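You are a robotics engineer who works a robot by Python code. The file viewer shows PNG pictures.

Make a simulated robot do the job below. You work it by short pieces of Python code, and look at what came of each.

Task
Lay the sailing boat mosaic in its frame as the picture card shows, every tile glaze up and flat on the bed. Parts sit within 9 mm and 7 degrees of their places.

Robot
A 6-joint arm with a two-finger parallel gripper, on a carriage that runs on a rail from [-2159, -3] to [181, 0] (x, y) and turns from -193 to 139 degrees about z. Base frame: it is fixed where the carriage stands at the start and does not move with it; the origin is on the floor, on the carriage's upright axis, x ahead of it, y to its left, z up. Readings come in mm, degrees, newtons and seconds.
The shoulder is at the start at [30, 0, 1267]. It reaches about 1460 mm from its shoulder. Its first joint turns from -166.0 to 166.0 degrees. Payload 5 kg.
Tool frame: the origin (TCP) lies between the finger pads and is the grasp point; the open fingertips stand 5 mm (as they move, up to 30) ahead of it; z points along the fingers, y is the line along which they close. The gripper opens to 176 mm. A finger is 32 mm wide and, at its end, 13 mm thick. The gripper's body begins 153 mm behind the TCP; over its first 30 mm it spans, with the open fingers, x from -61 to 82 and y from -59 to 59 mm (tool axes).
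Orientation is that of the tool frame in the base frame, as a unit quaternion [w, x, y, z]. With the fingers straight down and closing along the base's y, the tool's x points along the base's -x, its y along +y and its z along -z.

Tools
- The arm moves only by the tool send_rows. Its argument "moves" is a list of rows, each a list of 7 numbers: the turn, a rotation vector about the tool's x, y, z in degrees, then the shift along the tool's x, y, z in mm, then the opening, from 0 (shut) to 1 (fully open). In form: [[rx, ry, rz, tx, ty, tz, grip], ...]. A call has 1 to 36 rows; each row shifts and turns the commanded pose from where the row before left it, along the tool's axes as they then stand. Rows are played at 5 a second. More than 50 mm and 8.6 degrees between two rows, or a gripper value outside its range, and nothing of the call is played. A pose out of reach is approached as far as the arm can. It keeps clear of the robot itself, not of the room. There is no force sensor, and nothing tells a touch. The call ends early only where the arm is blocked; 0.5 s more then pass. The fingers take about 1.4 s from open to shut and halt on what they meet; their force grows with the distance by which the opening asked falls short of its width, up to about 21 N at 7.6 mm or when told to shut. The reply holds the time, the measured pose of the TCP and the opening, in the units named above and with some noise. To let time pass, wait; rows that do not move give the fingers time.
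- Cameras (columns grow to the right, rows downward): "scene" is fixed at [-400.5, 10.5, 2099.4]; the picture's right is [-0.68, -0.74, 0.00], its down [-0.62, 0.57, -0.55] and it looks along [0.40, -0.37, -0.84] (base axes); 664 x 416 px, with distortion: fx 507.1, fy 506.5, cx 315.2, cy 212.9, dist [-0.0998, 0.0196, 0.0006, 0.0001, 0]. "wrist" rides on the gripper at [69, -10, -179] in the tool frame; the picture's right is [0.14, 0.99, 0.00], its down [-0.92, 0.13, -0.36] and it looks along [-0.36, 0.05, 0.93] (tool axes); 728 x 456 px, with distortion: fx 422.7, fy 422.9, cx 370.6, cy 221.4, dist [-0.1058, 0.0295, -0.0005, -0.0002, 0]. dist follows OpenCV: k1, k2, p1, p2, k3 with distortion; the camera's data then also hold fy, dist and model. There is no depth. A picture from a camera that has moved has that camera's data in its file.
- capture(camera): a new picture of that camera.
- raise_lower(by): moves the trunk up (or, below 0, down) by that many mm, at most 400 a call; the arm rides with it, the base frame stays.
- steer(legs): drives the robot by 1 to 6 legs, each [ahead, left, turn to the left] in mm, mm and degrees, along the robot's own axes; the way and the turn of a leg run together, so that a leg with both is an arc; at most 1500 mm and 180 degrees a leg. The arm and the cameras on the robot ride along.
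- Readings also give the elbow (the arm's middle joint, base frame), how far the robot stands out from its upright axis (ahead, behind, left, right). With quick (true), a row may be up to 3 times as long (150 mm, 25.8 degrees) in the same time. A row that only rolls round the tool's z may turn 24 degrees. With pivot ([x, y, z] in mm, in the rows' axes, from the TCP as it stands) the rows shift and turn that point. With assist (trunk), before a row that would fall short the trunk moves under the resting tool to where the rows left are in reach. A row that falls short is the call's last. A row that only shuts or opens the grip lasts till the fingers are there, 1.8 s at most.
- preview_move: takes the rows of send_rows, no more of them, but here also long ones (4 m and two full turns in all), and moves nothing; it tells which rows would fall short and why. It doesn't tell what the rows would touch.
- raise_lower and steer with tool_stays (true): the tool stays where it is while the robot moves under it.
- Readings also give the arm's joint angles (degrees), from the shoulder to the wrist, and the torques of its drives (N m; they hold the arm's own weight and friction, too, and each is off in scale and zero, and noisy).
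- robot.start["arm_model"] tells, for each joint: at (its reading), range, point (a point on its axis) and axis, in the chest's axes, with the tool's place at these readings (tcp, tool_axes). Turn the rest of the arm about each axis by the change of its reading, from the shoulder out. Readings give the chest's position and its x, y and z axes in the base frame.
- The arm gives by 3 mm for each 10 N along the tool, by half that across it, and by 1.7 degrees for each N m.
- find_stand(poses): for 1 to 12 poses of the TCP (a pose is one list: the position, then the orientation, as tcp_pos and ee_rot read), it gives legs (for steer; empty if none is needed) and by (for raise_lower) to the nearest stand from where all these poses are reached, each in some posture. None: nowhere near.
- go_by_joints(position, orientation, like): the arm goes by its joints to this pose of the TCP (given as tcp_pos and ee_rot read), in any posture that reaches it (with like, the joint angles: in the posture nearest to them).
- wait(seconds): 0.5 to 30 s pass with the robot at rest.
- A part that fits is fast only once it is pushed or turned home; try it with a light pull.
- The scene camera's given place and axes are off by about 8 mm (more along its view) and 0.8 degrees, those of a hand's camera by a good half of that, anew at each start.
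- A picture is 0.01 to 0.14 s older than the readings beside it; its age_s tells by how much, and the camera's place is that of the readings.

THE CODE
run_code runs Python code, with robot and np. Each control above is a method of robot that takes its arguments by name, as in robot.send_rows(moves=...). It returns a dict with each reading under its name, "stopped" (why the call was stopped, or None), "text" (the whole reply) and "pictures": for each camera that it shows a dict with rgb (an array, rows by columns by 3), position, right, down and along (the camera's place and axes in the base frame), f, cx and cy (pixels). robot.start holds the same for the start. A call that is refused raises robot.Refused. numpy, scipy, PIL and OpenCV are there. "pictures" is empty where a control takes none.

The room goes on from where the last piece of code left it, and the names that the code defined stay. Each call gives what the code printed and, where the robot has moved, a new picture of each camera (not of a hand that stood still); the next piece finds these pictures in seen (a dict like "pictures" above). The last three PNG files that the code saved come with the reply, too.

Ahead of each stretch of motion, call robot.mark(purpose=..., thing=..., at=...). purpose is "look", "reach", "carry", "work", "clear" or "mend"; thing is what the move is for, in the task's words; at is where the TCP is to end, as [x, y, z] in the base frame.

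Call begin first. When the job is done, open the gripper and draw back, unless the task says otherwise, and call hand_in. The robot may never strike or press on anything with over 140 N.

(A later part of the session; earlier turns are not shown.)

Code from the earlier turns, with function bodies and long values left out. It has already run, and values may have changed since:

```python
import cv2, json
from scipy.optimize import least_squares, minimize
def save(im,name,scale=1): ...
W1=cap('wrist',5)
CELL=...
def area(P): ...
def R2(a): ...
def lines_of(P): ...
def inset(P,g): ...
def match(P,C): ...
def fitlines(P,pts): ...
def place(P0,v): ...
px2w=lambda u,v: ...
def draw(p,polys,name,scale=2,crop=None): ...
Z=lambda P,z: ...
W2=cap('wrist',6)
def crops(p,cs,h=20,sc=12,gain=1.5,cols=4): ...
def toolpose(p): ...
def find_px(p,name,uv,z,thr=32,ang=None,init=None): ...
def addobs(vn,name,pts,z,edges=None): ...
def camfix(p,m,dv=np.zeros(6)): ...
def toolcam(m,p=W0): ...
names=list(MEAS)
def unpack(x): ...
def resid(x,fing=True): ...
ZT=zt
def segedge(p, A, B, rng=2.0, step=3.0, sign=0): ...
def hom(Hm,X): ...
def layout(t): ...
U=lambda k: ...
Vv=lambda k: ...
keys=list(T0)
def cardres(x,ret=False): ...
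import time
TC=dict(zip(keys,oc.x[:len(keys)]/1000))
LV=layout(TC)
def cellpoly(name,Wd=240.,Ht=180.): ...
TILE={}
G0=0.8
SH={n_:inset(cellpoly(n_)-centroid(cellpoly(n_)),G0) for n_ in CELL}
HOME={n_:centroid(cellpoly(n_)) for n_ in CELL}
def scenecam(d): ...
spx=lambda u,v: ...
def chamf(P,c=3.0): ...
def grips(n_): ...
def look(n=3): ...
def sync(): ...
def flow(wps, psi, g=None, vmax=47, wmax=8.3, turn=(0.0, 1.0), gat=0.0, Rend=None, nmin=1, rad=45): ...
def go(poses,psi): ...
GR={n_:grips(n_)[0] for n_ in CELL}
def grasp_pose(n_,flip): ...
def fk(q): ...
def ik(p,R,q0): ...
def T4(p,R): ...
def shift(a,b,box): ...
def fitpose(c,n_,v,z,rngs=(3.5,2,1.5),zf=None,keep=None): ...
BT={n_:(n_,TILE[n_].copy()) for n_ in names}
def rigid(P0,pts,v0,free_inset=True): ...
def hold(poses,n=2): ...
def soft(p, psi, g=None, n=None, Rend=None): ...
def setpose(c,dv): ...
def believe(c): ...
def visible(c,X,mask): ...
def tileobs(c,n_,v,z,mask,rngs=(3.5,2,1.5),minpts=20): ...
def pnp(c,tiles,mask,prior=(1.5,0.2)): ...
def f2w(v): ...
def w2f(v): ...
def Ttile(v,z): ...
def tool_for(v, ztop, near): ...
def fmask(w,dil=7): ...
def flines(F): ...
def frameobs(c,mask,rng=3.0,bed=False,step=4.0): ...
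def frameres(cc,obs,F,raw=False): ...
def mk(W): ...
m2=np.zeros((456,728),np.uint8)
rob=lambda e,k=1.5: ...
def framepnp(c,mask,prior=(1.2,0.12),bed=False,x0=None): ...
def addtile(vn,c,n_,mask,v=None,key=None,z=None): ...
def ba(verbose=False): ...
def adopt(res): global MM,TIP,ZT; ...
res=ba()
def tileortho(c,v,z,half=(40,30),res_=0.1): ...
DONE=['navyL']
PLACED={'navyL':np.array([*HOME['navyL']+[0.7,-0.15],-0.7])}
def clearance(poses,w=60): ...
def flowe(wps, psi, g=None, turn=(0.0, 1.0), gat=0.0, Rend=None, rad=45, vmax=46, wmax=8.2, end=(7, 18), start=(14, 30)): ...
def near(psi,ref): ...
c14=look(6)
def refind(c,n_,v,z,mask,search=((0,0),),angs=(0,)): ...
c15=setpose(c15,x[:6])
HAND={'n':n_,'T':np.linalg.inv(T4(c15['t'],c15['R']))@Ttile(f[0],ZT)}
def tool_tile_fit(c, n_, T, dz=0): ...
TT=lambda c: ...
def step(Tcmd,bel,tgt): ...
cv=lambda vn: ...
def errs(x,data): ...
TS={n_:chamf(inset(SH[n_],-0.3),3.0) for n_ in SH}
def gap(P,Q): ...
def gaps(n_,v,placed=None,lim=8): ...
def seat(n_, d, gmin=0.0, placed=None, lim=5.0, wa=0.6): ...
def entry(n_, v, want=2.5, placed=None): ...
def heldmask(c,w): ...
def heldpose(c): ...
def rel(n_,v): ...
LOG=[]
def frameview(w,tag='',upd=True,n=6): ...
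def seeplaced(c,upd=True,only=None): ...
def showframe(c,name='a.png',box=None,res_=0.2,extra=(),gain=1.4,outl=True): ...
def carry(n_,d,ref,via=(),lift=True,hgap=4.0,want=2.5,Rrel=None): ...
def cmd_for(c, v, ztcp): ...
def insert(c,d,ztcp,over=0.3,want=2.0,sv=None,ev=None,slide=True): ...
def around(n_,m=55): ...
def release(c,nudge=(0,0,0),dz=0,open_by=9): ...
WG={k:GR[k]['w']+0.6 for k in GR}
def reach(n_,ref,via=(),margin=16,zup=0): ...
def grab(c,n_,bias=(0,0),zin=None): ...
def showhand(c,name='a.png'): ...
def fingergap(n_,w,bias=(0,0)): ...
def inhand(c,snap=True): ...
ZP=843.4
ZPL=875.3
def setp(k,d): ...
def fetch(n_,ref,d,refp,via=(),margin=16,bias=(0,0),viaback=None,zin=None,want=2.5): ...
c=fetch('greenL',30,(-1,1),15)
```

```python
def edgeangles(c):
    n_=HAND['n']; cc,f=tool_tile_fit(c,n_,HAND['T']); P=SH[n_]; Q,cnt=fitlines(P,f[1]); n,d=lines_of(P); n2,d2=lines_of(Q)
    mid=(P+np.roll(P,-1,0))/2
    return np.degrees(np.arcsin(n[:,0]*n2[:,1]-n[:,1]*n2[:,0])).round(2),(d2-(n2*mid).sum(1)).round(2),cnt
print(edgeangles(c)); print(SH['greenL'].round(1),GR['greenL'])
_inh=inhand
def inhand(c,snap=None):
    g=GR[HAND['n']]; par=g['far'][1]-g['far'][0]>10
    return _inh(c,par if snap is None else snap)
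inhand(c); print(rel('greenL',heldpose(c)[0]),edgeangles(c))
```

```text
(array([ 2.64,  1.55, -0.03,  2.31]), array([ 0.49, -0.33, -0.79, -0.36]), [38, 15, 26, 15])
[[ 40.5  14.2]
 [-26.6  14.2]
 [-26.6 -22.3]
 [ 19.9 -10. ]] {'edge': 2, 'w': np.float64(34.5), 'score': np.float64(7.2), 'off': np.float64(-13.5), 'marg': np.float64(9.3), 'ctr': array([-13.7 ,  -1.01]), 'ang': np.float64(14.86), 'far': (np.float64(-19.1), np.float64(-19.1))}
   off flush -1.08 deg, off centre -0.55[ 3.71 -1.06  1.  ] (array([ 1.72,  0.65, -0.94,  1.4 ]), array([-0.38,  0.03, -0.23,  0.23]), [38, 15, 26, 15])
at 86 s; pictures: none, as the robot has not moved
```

```python
SOBS=[]   # (tile, edge indices, points in the tile's own axes, weight)
def addshape(c,n_,v,z,mask,rngs=(2.5,1.8)):
    f=tileobs(c,n_,v,z,mask,rngs=rngs,minpts=40)
    if f is None: return
    X=(np.array([q[1] for q in f[1]])-f[0][:2])@R2(f[0][2]); I=np.array([q[0] for q in f[1]]); dist=np.linalg.norm(c['position']-[*v[:2],z])
    if (np.bincount(I,minlength=len(SH[n_]))>=6).sum()>=3: SOBS.append((n_,I,X,min(1,250/dist)))
none=np.zeros((456,728),bool)
for k in names: addshape(setpose(mk(W1),res[4]['W1']),k,BT[k][1],ZT,none if k!='navyM' else m2>0)
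for k in ('paletall','navyM'): addshape(setpose(mk(W2),res[4]['W2']),k,BT[k][1],ZT,none)
for k in ('navyL','brown','greenL','blueL','paletall'): addshape(cv('W5'),k,BT[k][1],ZT,fmask(58))
for k in ('navyL','brown','greenL'): addshape(cv('W7'),k,BT[k][1],ZT,fmask(58))
for k in ('tealM','palesm','greenD','orange','blueR','cream'):
    for c_ in (c14,c15):
        if not(k=='tealM' and c_ is c15): addshape(c_,k,TILE[k],ZT,fmask(58 if c_ is c14 else 41))
for tag,c_,_,_ in LOG:
    if 'let go' in tag:
        for k in PLACED:
            if DONE.index(k)<=DONE.index(tag.split()[0]): addshape(c_,k,f2w(PLACED[k]),ZP,c_['mask'])
cc,f=tool_tile_fit(c,'greenL',HAND['T']); addshape(cc,'greenL',np.zeros(3),0,none)
print([(o[0],len(o[1]),round(o[3],2)) for o in SOBS])
TCARD=dict(TC); SCL={k:(180. if k in('wl','deck','F','P','M','O','V','H','J') or k.endswith('y') else 240.) for k in keys}
def refit_layout(verbose=True):
    global LV
    def cells(x):
        lv=layout({k:TCARD[k]+x[i]/SCL[k] for i,k in enumerate(keys)}); out={}
        for n_ in CELL:
            P=np.array([lv[k] for k in CELL[n_]],float); P=np.c_[-(P[:,0]-0.5)*240,(P[:,1]-0.5)*180]; P=P if area(P)>0 else P[::-1]; out[n_]=P-HOME[n_]
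        return lv,out
    nk=len(keys)
    def f(x):
        lv,C=cells(x[:nk]); LN={k:lines_of(v) for k,v in C.items()}; out=[x[:nk]/0.5]
        for j,(n_,I,X,w) in enumerate(SOBS):
            v=x[nk+4*j:nk+4*j+4]; n,d=LN[n_]; e=(((X-v[:2])@R2(v[2]))*n[I]).sum(1)-d[I]+G0+v[3]
            # a whole edge may be biased by its bevel, so its mean counts less than its slope
            for i in np.unique(I):
                ee=e[I==i]; mu=ee.mean(); out+=[rob((ee-mu)*w/0.2)/np.sqrt(max(len(ee)/10,1)),rob(np.array([mu*w/0.3]))*min(1,len(ee)/10)]
            out.append(np.r_[v[3]/0.5,v[:3]/5])
        P=lambda k:np.array(lv[k])*[240,180]
        for a,b,m_ in ('HRI','CTK','DNL','KON'):
            u=P(b)-P(a); u/=np.linalg.norm(u); q=P(m_)-P(a); out.append([(u[0]*q[1]-u[1]*q[0])/0.1])
        out.append([(P('J')[1]-P('K')[1])/0.3])
        return np.concatenate(out)
    o=least_squares(f,np.zeros(nk+4*len(SOBS)),max_nfev=8); LV,C=cells(o.x[:nk])
    for n_ in CELL: SH[n_]=inset(C[n_],G0); TS[n_]=chamf(inset(SH[n_],-0.3),3.0)
    for n_ in CELL:
        if n_ not in DONE and n_!=HAND['n']:
            GR[n_]=[g for g in grips(n_) if g['edge']==GR[n_]['edge']][0]; WG[n_]=GR[n_]['w']+0.6
    if verbose: print({k:round(float(o.x[i]),2) for i,k in enumerate(keys) if abs(o.x[i])>0.25})
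t_=time.time(); refit_layout(); print(time.time()-t_)
inhand(c); print(rel('greenL',heldpose(c)[0]),edgeangles(c))
print({k:(round(float(v[0])*240,1),round(float(v[1])*180,1)) for k,v in LV.items()})
```

```text
[('yellow', 113, np.float64(0.53)), ('greenL', 100, np.float64(0.52)), ('navyL', 107, np.float64(0.56)), ('red', 141, np.float64(0.61)), ('brown', 84, np.float64(0.64)), ('blueL', 110, np.float64(0.68)), ('paletall', 129, np.float64(0.65)), ('navyM', 65, np.float64(0.59)), ('bluesm', 87, np.float64(0.43)), ('paletall', 129, np.float64(0.61)), ('navyM', 124, np.float64(0.57)), ('navyL', 107, np.float64(0.94)), ('brown', 84, np.float64(0.86)), ('greenL', 95, np.float64(0.77)), ('blueL', 110, np.float64(0.68)), ('paletall', 88, np.float64(0.57)), ('navyL', 107, 1), ('brown', 84, 1), ('greenL', 98, np.float64(0.87)), ('tealM', 111, 1), ('palesm', 82, np.float64(0.89)), ('palesm', 82, np.float64(0.95)), ('greenD', 104, np.float64(0.97)), ('greenD', 105, 1), ('orange', 93, np.float64(0.75)), ('blueR', 72, np.float64(0.99)), ('blueR', 67, 1), ('cream', 49, np.float64(0.8)), ('cream', 68, np.float64(0.85)), ('navyL', 105, 1), ('tealM', 106, 1), ('tealR', 73, 1), ('navyL', 105, np.float64(0.87)), ('tealM', 109, np.float64(1.0)), ('tealR', 95, 1), ('navyM', 88, 1), ('tealM', 107, np.float64(0.96)), ('navyM', 124, np.float64(0.83)), ('greenD', 100, 1), ('greenL', 95, 1)]
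{'D': -0.39, 'Q': -0.84, 'R': -0.31, 'U': -0.49, 'Y': -0.7, 'd': 0.84, 'e': 0.66, 'f': -0.34, 'P': 0.35, 'V': 0.92, 'Gx': -0.37, 'Kx': -0.29, 'Nx': 0.47, 'Ny': 0.27}
13.586480617523193
   off flush -1.73 deg, off centre -0.15[ 3.64 -1.32  1.66] (array([ 1.05, -0.37, -0.61,  0.18]), array([-0.18,  0.04, -0.1 ,  0.19]), [39, 16, 26, 15])
{'A': (0.0, 0.0), 'E': (240.0, 0.0), 'c': (0.0, 180.0), 'g': (240.0, 180.0), 'B': (57.7, 0.0), 'C': (120.2, 0.0), 'D': (168.1, 0.0), 'F': (0.0, 48.1), 'P': (0.0, 90.5), 'W': (0.0, 138.0), 'b': (240.0, 138.0), 'M': (240.0, 30.1), 'O': (240.0, 72.1), 'V': (240.0, 100.6), 'G': (51.6, 52.3), 'H': (120.2, 24.1), 'J': (120.2, 64.0), 'S': (120.2, 112.5), 'I': (88.1, 72.7), 'K': (156.6, 64.0), 'L': (185.0, 38.7), 'N': (197.8, 68.0), 'Q': (47.4, 112.5), 'R': (61.8, 112.5), 'T': (184.2, 112.5), 'U': (191.8, 112.5), 'X': (68.9, 138.0), 'Y': (110.7, 138.0), 'Z': (170.3, 138.0), 'a': (200.1, 138.0), 'd': (50.9, 180.0), 'e': (128.7, 180.0), 'f': (180.3, 180.0)}
at 86 s; pictures: none, as the robot has not moved
```

```python
setp('tealR',[0.4,0.15,0.3])
sv=seat('greenL',(-1,1)); sv[2]=-0.3
c=insert(c,(-0.6,1),ZPL,over=1.3,sv=sv)
showframe(c,box=around('greenL'),res_=0.12,outl=False)
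```

```text
seat [-0.53  1.07 -0.3 ] entry [ 1.5  -1.02 -0.15] {'wR': 2.0, 'tealR': 2.0, 'navyM': 2.45}
t 87.3 cmd [  52.9 -504.9  874.4] meas [55.5, -505.6, 876.0] rot err [-0.37  0.19 -0.39] w 35.1 j [87.3, 23.2, 0.0, 136.3, 0.4, 20.1, 79.0]
   torques [2.42, -39.72, -1.24, -15.36, -0.19, 1.58, 0.79]
greenL in pose [  52.97 -507.47  875.45] minus cmd [ 0.06 -2.57  1.09] [-0.22 -0.09  0.42] corr [-0.53 -1.61 -0.18  0.06  0.09  0.08] sd [0.17 0.11 0.2 ] {'iR': 4, 'iN': 24, 'iF': 43, 'oR': 11, 'oN': 26, 'oF': 36}
   off flush -1.54 deg, off centre -0.19  in hand [-0.03 -0.02 -0.19 -0.06] [0.06, 0.04, -0.17, 0.19] 96
  held [-0.86  1.49 -0.14] top 852.48 {'wR': -0.36, 'tealR': -0.51, 'navyM': -0.05}
   tealR [-0.75  0.05  0.47] was [0.4  0.15 0.3 ] ins -0.00 54 [0.0, None, None, 0.03] rms 0.17
   navyM [-0.24  0.56 -0.44] was [0.95 0.5  0.15] ins 0.79 68 [-0.0, -0.05, -0.01, None] rms 0.15
at 87 s; pictures: scene, wrist, a.png
```

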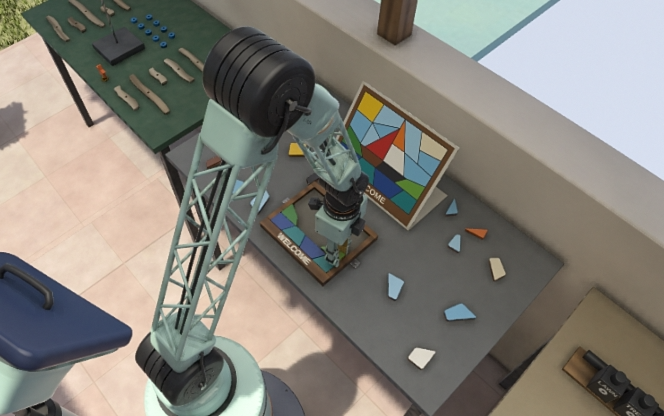

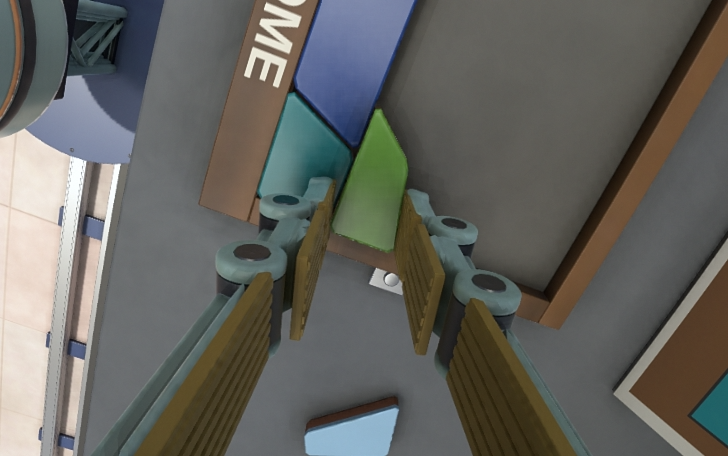

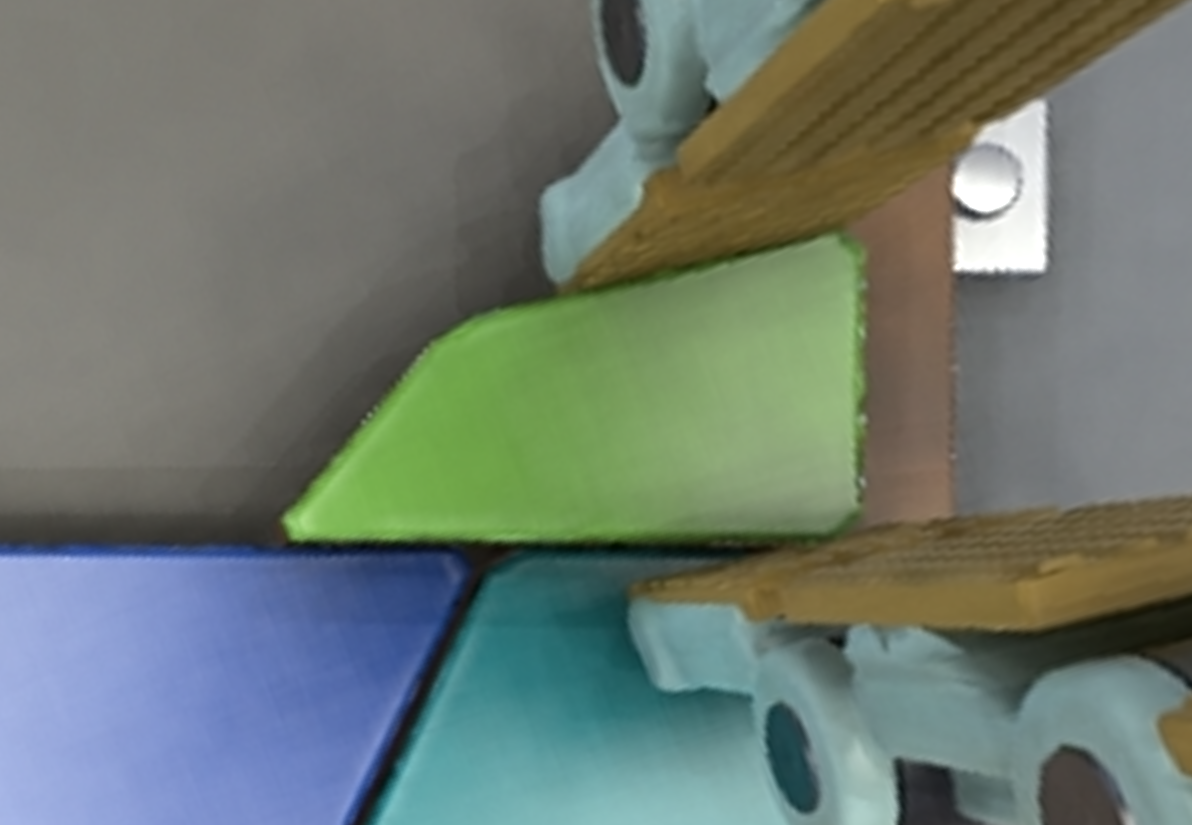

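```python
c=release(c,open_by=11)
showframe(c,box=around('greenL'),res_=0.12,outl=False)
```

```text
t 88.1 cmd [  52.9 -504.9  874.4] meas [52.1, -505.6, 876.3] rot err [-0.01  0.11 -0.04] w 46.1 j [87.3, 23.3, 0.0, 136.1, -0.1, 20.7, 79.9]
greenL let go pose [  52.61 -506.41  875.3 ] minus cmd [-0.3  -1.5   0.93] [0.15 0.12 0.04] corr [-0.45  0.48 -0.32  0.11  0.09  0.11] sd [0.17 0.13 0.21] {'iR': 13, 'iN': 23, 'iF': 42, 'oR': 13, 'oN': 26, 'oF': 35}
  lies [ 0.38  0.65 -1.25] ins 0.01 98 [0.02, 0.04, -0.12, 0.18] rms 0.21 {'wR': 0.52, 'tealR': -0.13, 'navyM': 1.11}
   tealR [0.7  0.58 0.24] was [0.4  0.15 0.3 ] ins 0.51 69 [-0.0, None, -0.06, 0.07] rms 0.23
   navyM [ 0.26  0.48 -0.06] was [0.95 0.5  0.15] ins 0.73 74 [-0.01, -0.0, -0.05, None] rms 0.23
   greenL [ 0.38  0.65 -1.24] was [ 0.38  0.65 -1.25] ins 0.01 98 [0.02, 0.04, -0.11, 0.18] rms 0.21
at 88 s; pictures: scene, wrist, a.png
```

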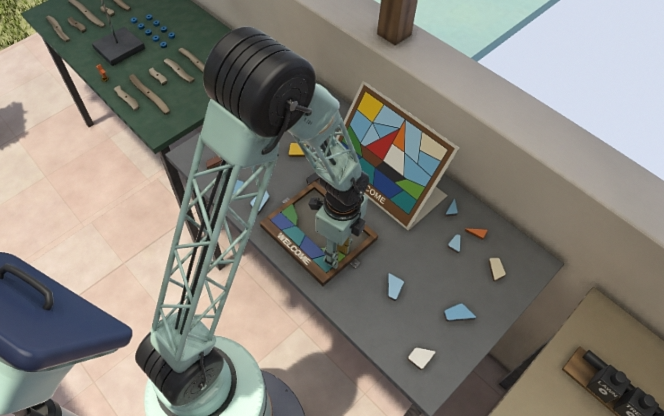

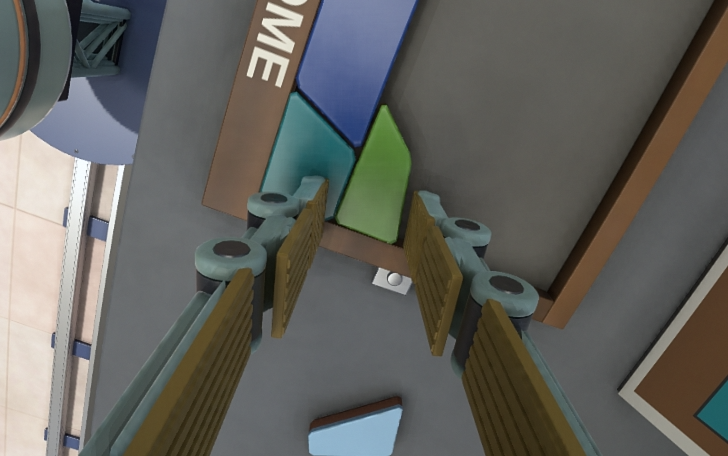

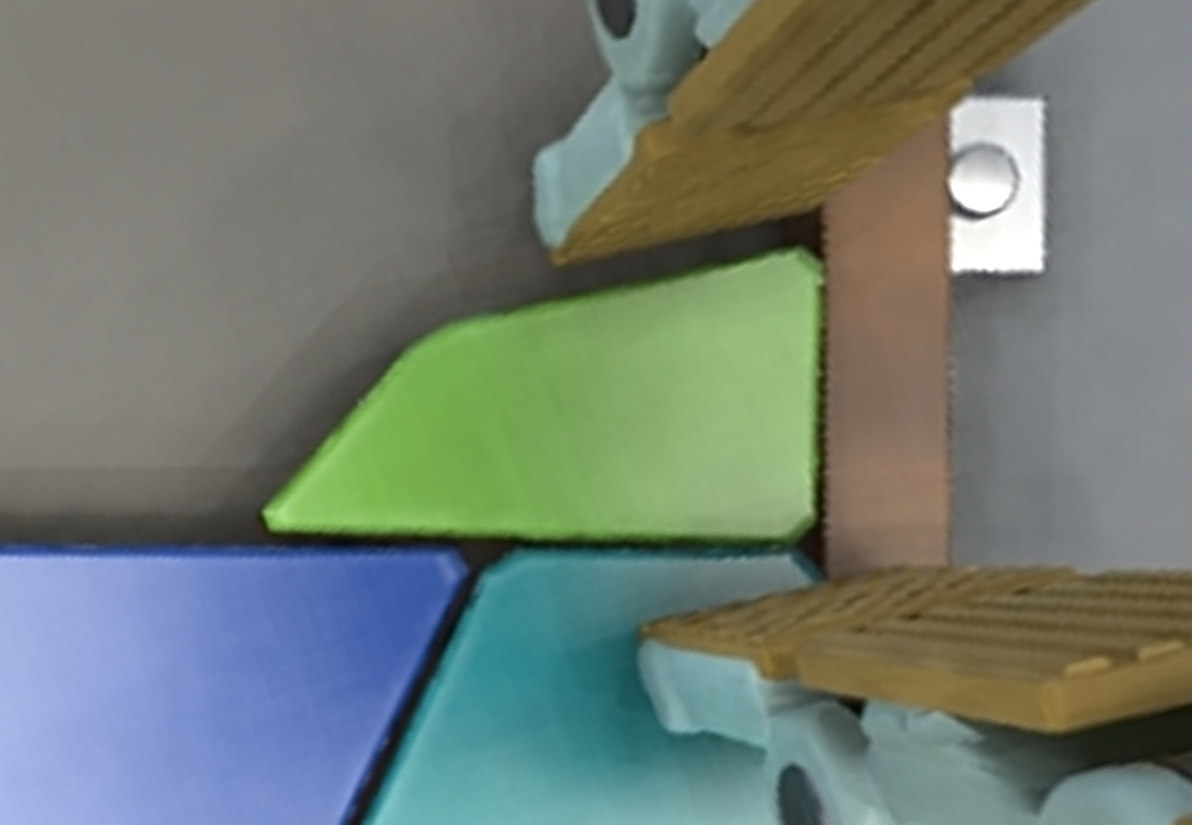

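```python
cg=[l[1] for l in LOG if l[0]=='greenD let go'][0]
for a0 in (269,89):
    f=refind(cg,'black',[314,-666,a0],ZT,none,search=[(i,j) for i in(-3,0,3) for j in(-4,0,4)],angs=(-3,0,3))
    if f: print(f[0].round(2),len(f[1]),f[2],f[3]); 
    if a0==269: fb=f
o,xs,ys=tileortho(cg,fb[0],ZT,half=(55,30)); o=np.ascontiguousarray(np.clip(o*2.0,0,255).astype(np.uint8))
cv2.polylines(o,[np.int32((TS['black']+[55,30])*10)],True,(255,0,255),1); save(o,'a.png')
```

```text
[ 313.64 -664.14  268.1     0.62] 64 [0.05, -0.33, 0.02, -0.21] 0.3457013679031286
[ 314.69 -661.92   87.87    0.58] 54 [-0.02, None, 0.03, None] 0.1724420012970229
at 88 s; pictures: a.png
```

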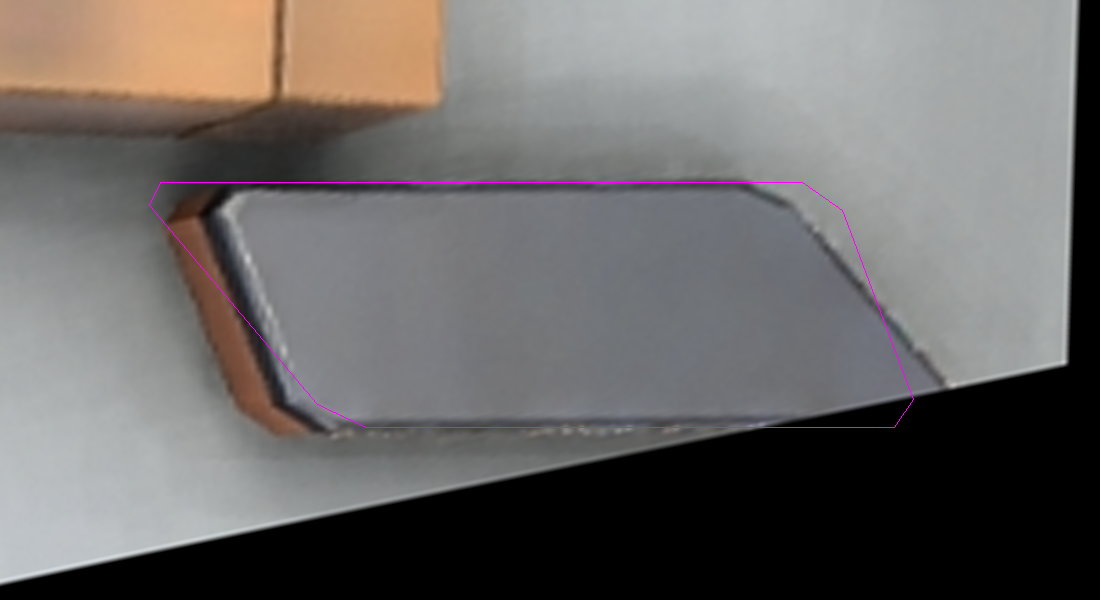

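```python
f=refind(cg,'black',[314.6,-667.5,88],ZT,none,search=[(0,j) for j in(-2,0,2)]); print(f[0].round(2),len(f[1]),f[2],f[3])
o,xs,ys=tileortho(cg,f[0],ZT,half=(55,30)); o=np.ascontiguousarray(np.clip(o*2.0,0,255).astype(np.uint8))
cv2.polylines(o,[np.int32((TS['black']+[55,30])*10)],True,(255,0,255),1); save(o,'a.png')
TILE['black']=f[0][:3].copy(); print(GR['black'])
for dx in (0,-3,-6,-8):
    GR['black']['ctr']=np.array([dx,GR['black']['ctr'][1]]); print(dx,grasp_pose('black',0),fingergap('black',39))
```

```text
[ 314.5  -666.44   87.71    0.55] 74 [-0.03, 0.25, -0.0, 0.07] 0.3077516456787642
{'edge': 0, 'w': np.float64(24.0), 'score': np.float64(13.0), 'off': np.float64(0.0), 'marg': np.float64(30.0), 'ctr': array([0.  , 0.49]), 'ang': np.float64(0.0), 'far': (np.float64(-25.0), np.float64(38.3))}
0 (array([ 314.00554572, -666.42528788]), np.float64(87.70645457751293)) {'frame': 1.3}
-3 (array([ 313.88548803, -669.42288461]), np.float64(87.70645457751293)) {'frame': 4.3}
-6 (array([ 313.76543034, -672.42048134]), np.float64(87.70645457751293)) {'frame': 7.3}
-8 (array([ 313.68539188, -674.41887916]), np.float64(87.70645457751293)) {'frame': 9.3}
at 88 s; pictures: a.png
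```

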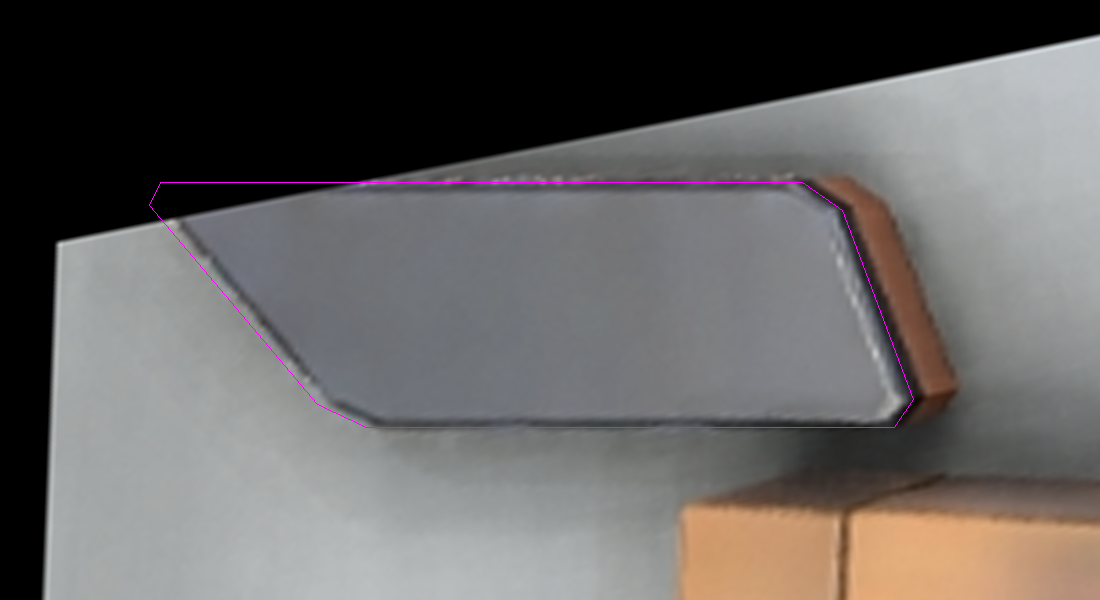

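```python
GR['black']['ctr']=np.array([-4.0,GR['black']['ctr'][1]]); setp('tealR',[0.5,0.45,0.25]); setp('navyM',[0.7,0.5,0.0])
RV=[]
_reach=reach
def reach(n_,*a,**k):
    c=_reach(n_,*a,**k); RV.append((n_,c))
    for q in [n_,*c['seen']]: addshape(c,q,TILE[q],ZT,fmask(c['w'],dil=3))
    return c
c=fetch('black',90,(-0.6,1),0,margin=14,zin=22.4)
```

```text
black psi 87.7 15 card clearance (np.float64(39.1), 'tip', 14)
t 91.3 cmd [ 313.7 -668.6  875.2] meas [315.1, -667.8, 875.2] rot err [ 0.16 -0.17 -0.02] w 38.7 j [66.8, 35.1, 0.0, 108.3, -0.4, 36.6, 25.9]
   cam minus cmd [0.89 0.17 1.11]
   black [ 314.99 -665.82   87.99    0.71] moved [0.5 0.6 0.3] 89 [0.1, -0.26, 0.03, -0.29] rms 0.27
    also yellow [-1.1  2.3  0.1] 96
   finger room {'frame': 4.9}
t 93.2 cmd [ 313.9 -669.   853.4] meas [314.2, -670.2, 853.8] rot err [ 0.16 -0.17 -0.32] w 25.0 j [66.9, 36.6, 0.0, 108.9, -0.3, 34.5, 25.3]
   pnp [-0.61 -0.17 -1.42 -0.1  -0.04 -0.05] ['yellow'] minus cmd [-0.66 -0.21 -0.08] hover cam minus cmd 1.11
   width 25.0 expected 24.6 fit [-0.27 -0.62  0.22] ins 0.47 70 [0.39, -0.66, 0.1, -0.33] rms 0.55 in hand [ 3.37  0.25 22.39]
   off flush -0.24 deg, off centre -0.22 snapped[ 3.22  0.42 22.39]
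seat [0.76 1.5  0.  ] {'tealM': 4.23, 'navyM': 0.0, 'greenL': 0.0} entry [ 1.93 -1.   -0.  ] 2.5
18 card clearance (np.float64(35.6), 'tip', 0)
t 96.9 cmd [ 131.1 -505.3  883. ] meas [131.8, -505.4, 883.8] rot err [-0.11  0.   -0.06] w 25.0 j [78.6, 23.0, 0.0, 134.7, 0.1, 22.2, 101.2]
black hover pose [ 130.56 -506.71  883.  ] minus cmd [-0.57 -1.38  0.01] [-0.03  0.01  0.36] corr [-2.    1.25 -0.48  0.02  0.12  0.12] sd [0.28 0.15 0.18] {'iR': 10, 'iN': 30, 'iF': 54, 'oR': 7, 'oN': 43, 'oF': 51}
   off flush -0.86 deg, off centre -0.12 snapped  in hand [0.33 0.12 0.83 0.73] [0.11, -0.24, 0.05, -0.58] 91
  held [ 3.48 -1.18  0.25] top 860.61 {'tealM': 4.31, 'navyM': 2.55, 'greenL': 3.84}
   navyL [ 2.66  1.36 -0.04] was [ 0.65  0.45 -0.1 ] ins 0.00 23 [None, -0.0, -0.0, None] rms 0.10
   tealM [ 1.49 -0.24  0.03] was [ 1.65 -0.3   0.4 ] ins 0.18 107 [0.06, -0.05, 0.21, -0.03] rms 0.32
   navyM [ 0.67 -0.11  0.43] was [0.7 0.5 0. ] ins 0.00 48 [-0.02, None, None, -0.14] rms 0.21
   greenD [0.38 1.37 1.31] was [0.3 1.  0.4] ins -0.00 24 [0.02, -0.03, None, None] rms 0.17
   greenL [ 0.26  0.41 -1.27] was [ 0.38  0.65 -1.25] ins -0.17 45 [0.01, -0.02, 0.04, None] rms 0.25
    [ 4.04  0.43 22.39]
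at 97 s; pictures: scene, wrist, a.png, b.png
```

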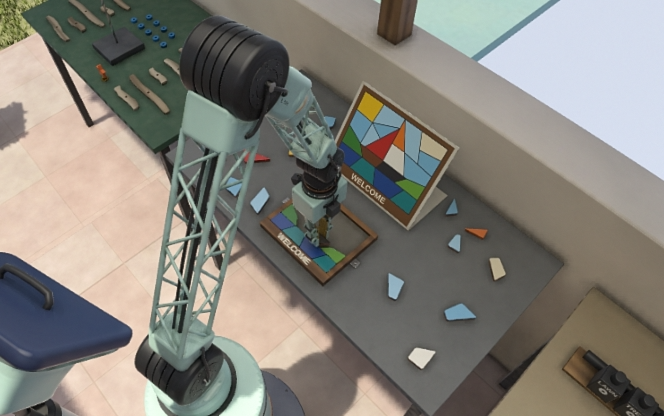

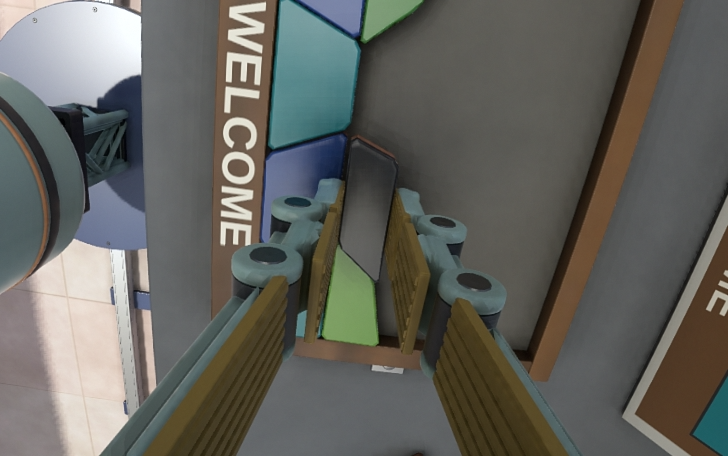

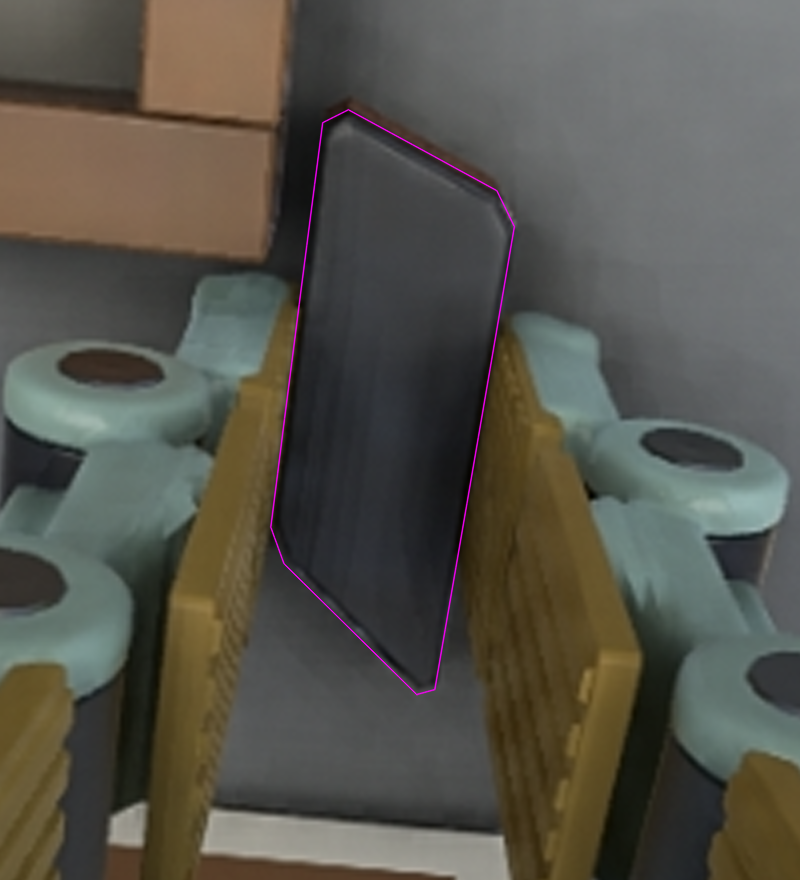

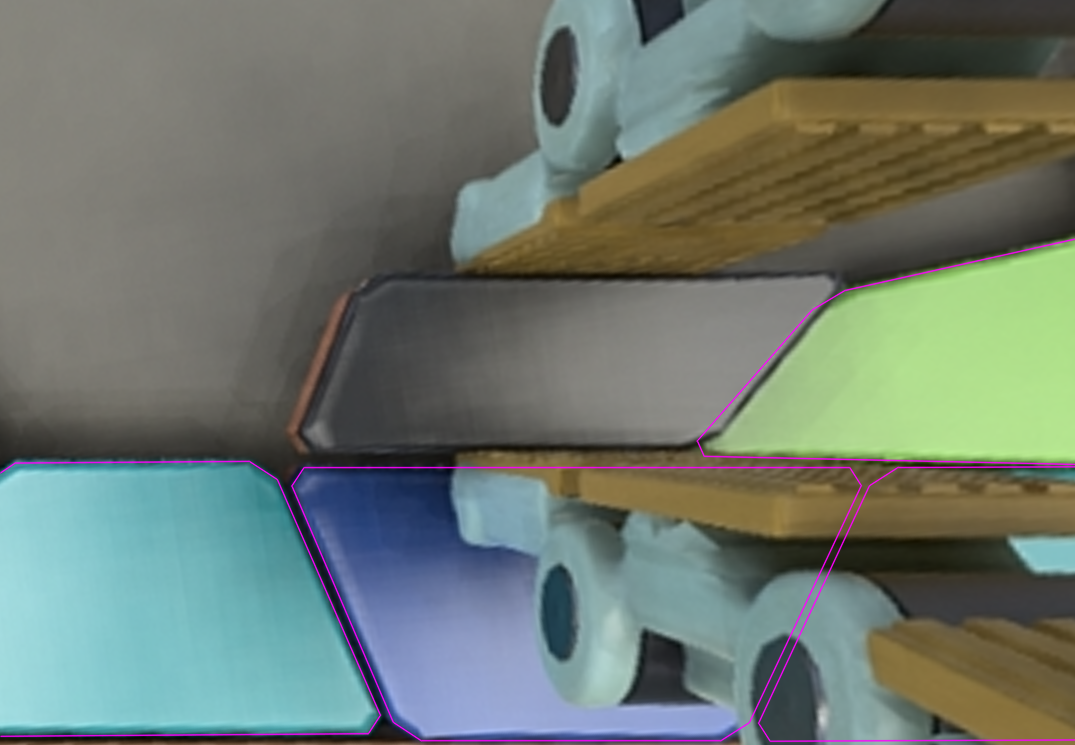

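```python
_grab=grab; GV=[]
def grab(c,n_,**k):
    c2=_grab(c,n_,**k); GV.append((n_,c2)); return c2
h=np.r_[HOME['black'],0]
c=insert(c,(-0.6,1),ZPL-0.4,over=0.9,sv=h+[-0.2,1.5,0],ev=h+[2.6,-0.8,0])
showframe(c,box=around('black'),res_=0.12,outl=False)
```

```text
seat [-0.2  1.5  0. ] entry [ 2.6 -0.8  0. ] {'tealM': 4.56, 'navyM': 2.3, 'greenL': 2.88}
t 98.4 cmd [ 127.  -501.9  874.9] meas [128.8, -502.0, 876.0] rot err [-0.11  0.11  0.03] w 25.0 j [79.1, 23.5, 0.0, 135.4, 0.1, 21.0, 101.2]
   torques [-0.03, -42.1, -1.42, -18.62, 0.31, 0.67, 0.73]
black in pose [ 125.89 -504.39  876.06] minus cmd [-1.1  -2.52  1.17] [-0.12 -0.05  0.07] corr [-0.28  0.81 -1.29 -0.03  0.08  0.07] sd [0.27 0.13 0.18] {'iR': 9, 'iN': 24, 'iF': 52, 'oR': 6, 'oN': 41, 'oF': 51}
   off flush -1.02 deg, off centre -0.13 snapped  in hand [-0.59  0.15  0.89  0.74] [0.11, -0.28, 0.03, -0.44] 92
  held [-1.21  1.08 -0.27] top 853.67 {'tealM': 6.14, 'navyM': 0.34, 'greenL': -1.28}
   tealM [ 1.52 -0.31 -0.18] was [ 1.65 -0.3   0.4 ] ins 0.24 98 [0.07, -0.03, 0.58, -0.07] rms 0.36
   navyM [ 0.66 -0.13  0.13] was [0.7 0.5 0. ] ins 0.00 47 [-0.01, None, None, -0.01] rms 0.11
   greenL [ 0.01  0.88 -0.15] was [ 0.38  0.65 -1.25] ins -0.21 78 [-0.01, -0.02, 0.03, None] rms 0.20
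at 98 s; pictures: scene, wrist, a.png
```

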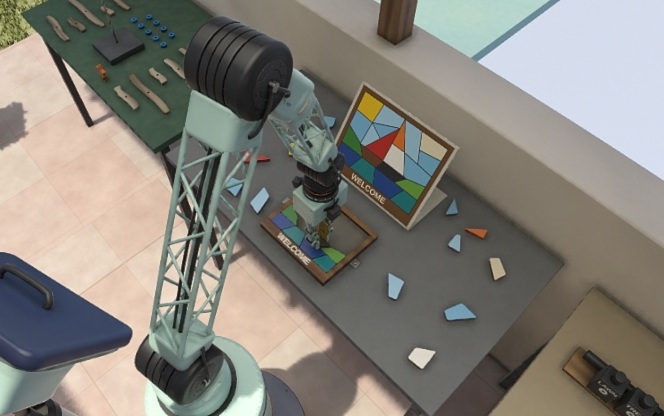

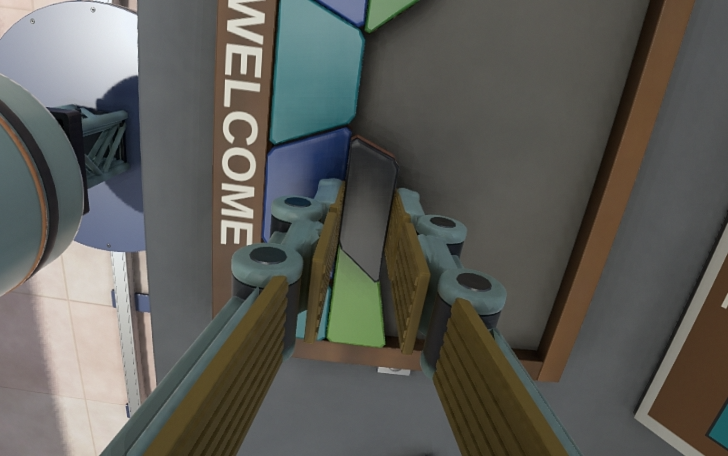

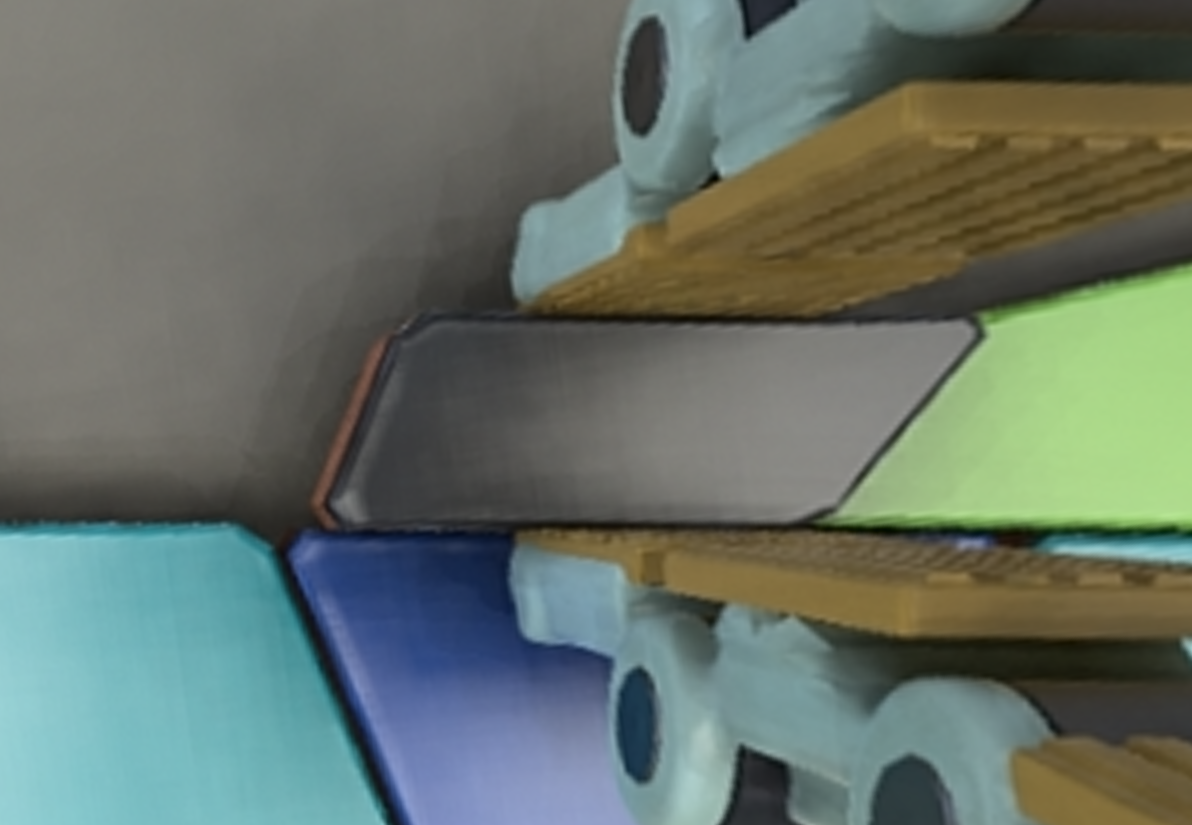

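```python
setp('greenL',[-0.1,1.0,-0.1])
c=release(c,(0.3,0.1,0.1),dz=-0.7,open_by=10)
showframe(c,box=around('black'),res_=0.12,outl=False)
```

```text
t 99.7 cmd [ 127.3 -501.8  874.2] meas [125.9, -502.5, 875.7] rot err [0.   0.   0.01] w 35.3 j [79.1, 23.6, 0.0, 135.4, 0.0, 21.0, 101.0]
black let go pose [ 125.39 -504.    875.3 ] minus cmd [-1.89 -2.23  1.11] [-0.06  0.07  0.29] corr [ 0.27  0.15 -0.5   0.01  0.08  0.13] sd [0.28 0.13 0.18] {'iR': 10, 'iN': 23, 'iF': 52, 'oR': 8, 'oN': 31, 'oF': 48}
  lies [-1.58  1.18  0.35] ins 0.70 91 [0.06, -0.2, 0.04, -0.92] rms 0.30 {'tealM': 6.26, 'navyM': 0.11, 'greenL': -0.26}
   tealM [ 1.45 -0.21  0.09] was [ 1.65 -0.3   0.4 ] ins 0.28 98 [0.07, 0.01, -0.26, 0.05] rms 0.33
   tealR [-0.34  1.09  0.64] was [0.5  0.45 0.25] ins 0.34 24 [None, -0.02, -0.04, -0.05] rms 0.20
   navyM [ 1.12  0.5  -0.19] was [0.7 0.5 0. ] ins 0.63 67 [-0.06, 0.72, -0.02, -0.01] rms 0.21
   greenL [-0.49  1.01  0.41] was [-0.1  1.  -0.1] ins 0.04 97 [0.06, -0.1, 0.24, -0.25] rms 0.27
   black [-1.57  1.18  0.37] was [-1.58  1.18  0.35] ins 0.70 92 [0.07, -0.2, 0.05, -0.93] rms 0.31
at 100 s; pictures: scene, wrist, a.png
```

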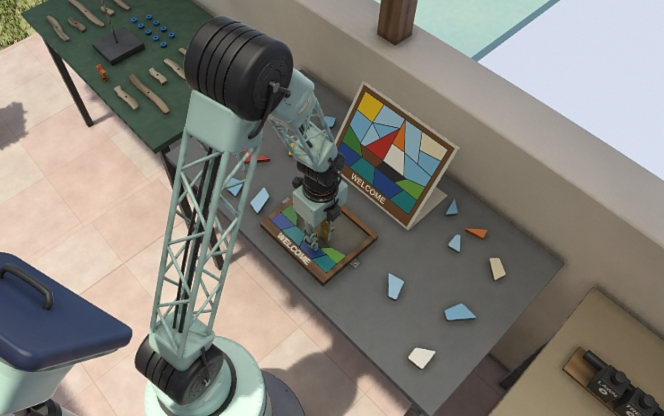

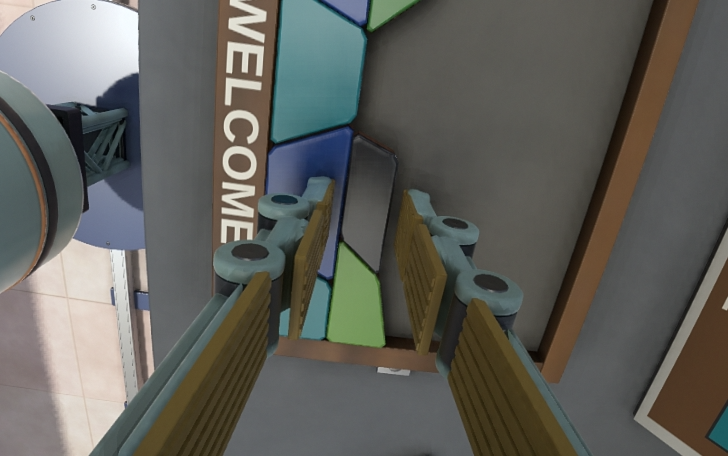

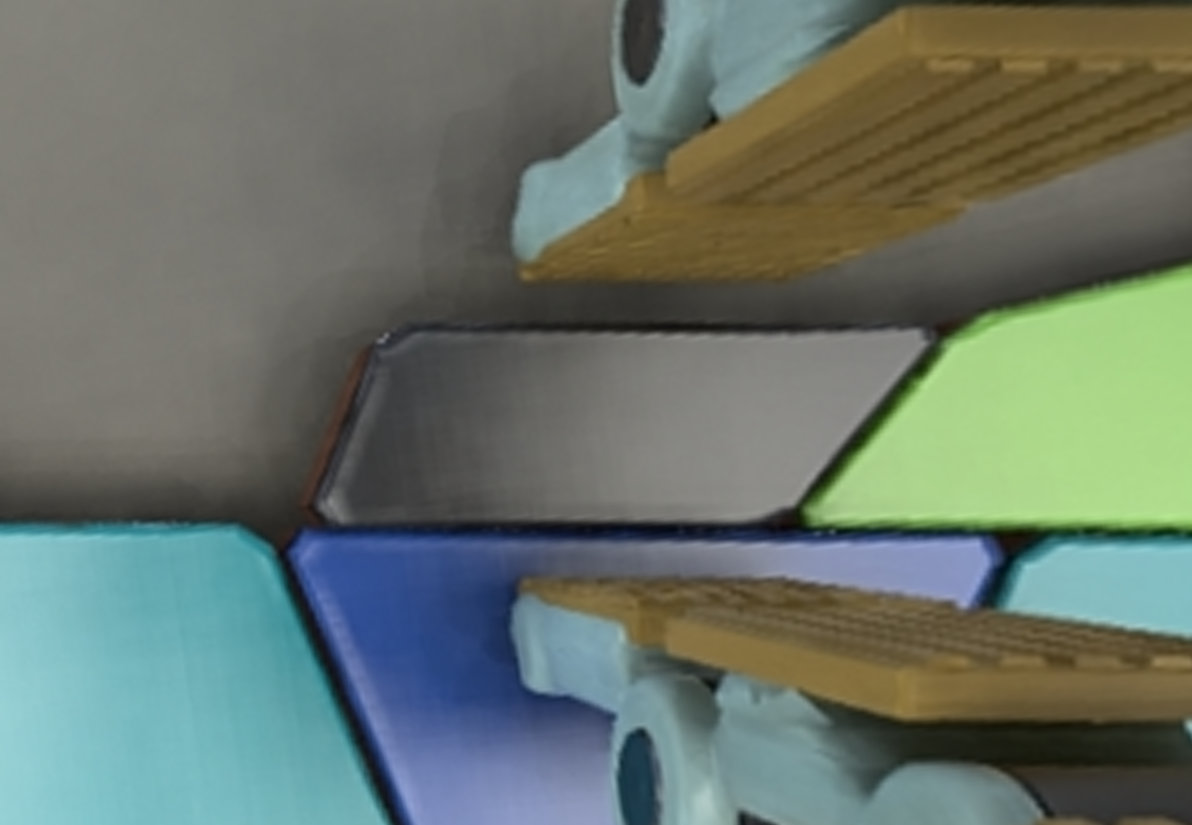

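```python
setp('greenL',[-0.35,1.05,0.2]); setp('black',[-1.4,1.25,0.2]); setp('tealM',[1.55,-0.25,0.15])
c=fetch('brown',90,(0,1),180,margin=16,zin=22.4)
```

```text
brown psi 80.7 15 card clearance (np.float64(191.3), 'fing', 0)
t 103.0 cmd [ 587.9 -468.1  875.2] meas [588.5, -468.2, 874.5] rot err [ 0.07 -0.09  0.01] w 40.1 j [39.9, 35.3, 0.0, 108.1, 0.0, 36.6, 59.4]
   cam minus cmd [-0.54 -0.14 -0.23]
   brown [ 586.09 -470.64  260.28    0.57] moved [-0.8 -0.9 -0.4] 82 [0.13, -0.66, 0.03, -0.54] rms 0.36
    also blueL [-0.7 -0.4  0.8] 111
   finger room {}
t 104.9 cmd [ 587.5 -469.9  853.4] meas [588.4, -467.7, 854.2] rot err [0.   0.   0.16] w 25.4 j [40.0, 36.7, 0.0, 108.6, 0.0, 34.6, 59.8]
   pnp [-0.86  0.41 -0.11  0.06 -0.12  0.06] ['blueL'] minus cmd [-1.01  0.12 -0.21] hover cam minus cmd -0.23
   width 25.4 expected 24.6 fit [-0.26  0.26  0.63] ins 0.23 78 [-0.13, 0.61, -0.1, 0.03] rms 0.47 in hand [ 0.21 -1.47 22.4 ]
   off flush -0.28 deg, off centre -0.36 snapped[-1.24 -1.27 22.4 ]
seat [0.03 0.75 0.15] {'navyL': 3.98, 'tealM': -0.0, 'navyM': 4.32, 'greenD': 1.09, 'black': 2.57} entry [ 0.04 -1.75  0.15] 2.5
20 card clearance (np.float64(183.6), 'fing', 18)
t 109.1 cmd [ 193.1 -505.7  883. ] meas [192.2, -506.9, 884.1] rot err [ 0.11 -0.11 -0.15] w 24.8 j [72.2, 23.7, 0.0, 132.9, 0.0, 23.2, -72.4]
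brown hover pose [ 190.39 -506.53  883.42] minus cmd [-2.7  -0.79  0.42] [-0.19 -0.02  0.28] corr [-0.16  0.51 -0.55 -0.04 -0.02  0.18] sd [0.28 0.14 0.17] {'iL': 21, 'iN': 28, 'iF': 43, 'oL': 19, 'oN': 33, 'oF': 47}
   off flush -0.49 deg, off centre 0.00 snapped  in hand [-1.66  0.1   0.45  0.44] [-0.2, 0.32, -0.06, 0.2] 84
  held [-2.83 -1.31  0.26] top 861.02 {'navyL': 7.49, 'tealM': 2.03, 'navyM': 4.4, 'greenD': 4.6, 'black': 0.63}
   navyL [-0.23  1.5  -0.25] was [ 0.65  0.45 -0.1 ] ins -0.00 37 [None, None, -0.01, 0.01] rms 0.20
   tealM [ 1.78 -0.46 -0.03] was [ 1.55 -0.25  0.15] ins 0.00 41 [0.1, -0.01, None, None] rms 0.22
   tealR [-1.19  0.2  -0.02] was [0.5  0.45 0.25] ins 0.00 27 [-0.04, None, None, -0.01] rms 0.13
   navyM [ 0.45  0.46 -0.24] was [0.7 0.5 0. ] ins 0.56 122 [-0.24, 0.15, -0.02, 0.14] rms 0.23
   greenD [-1.1   0.84  0.6 ] was [0.3 1.  0.4] ins 0.00 52 [0.0, None, None, -0.03] rms 0.14
   greenL [-1.27  1.11 -0.55] was [-0.35  1.05  0.2 ] ins 0.00 26 [-0.02, None, None, -0.03] rms 0.10
   black [-0.94  1.25 -0.03] was [-1.4   1.25  0.2 ] ins 0.55 80 [-0.02, -0.01, 0.01, None] rms 0.10
    [ 0.24 -1.17 22.4 ]
at 109 s; pictures: scene, wrist, a.png, b.png
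```

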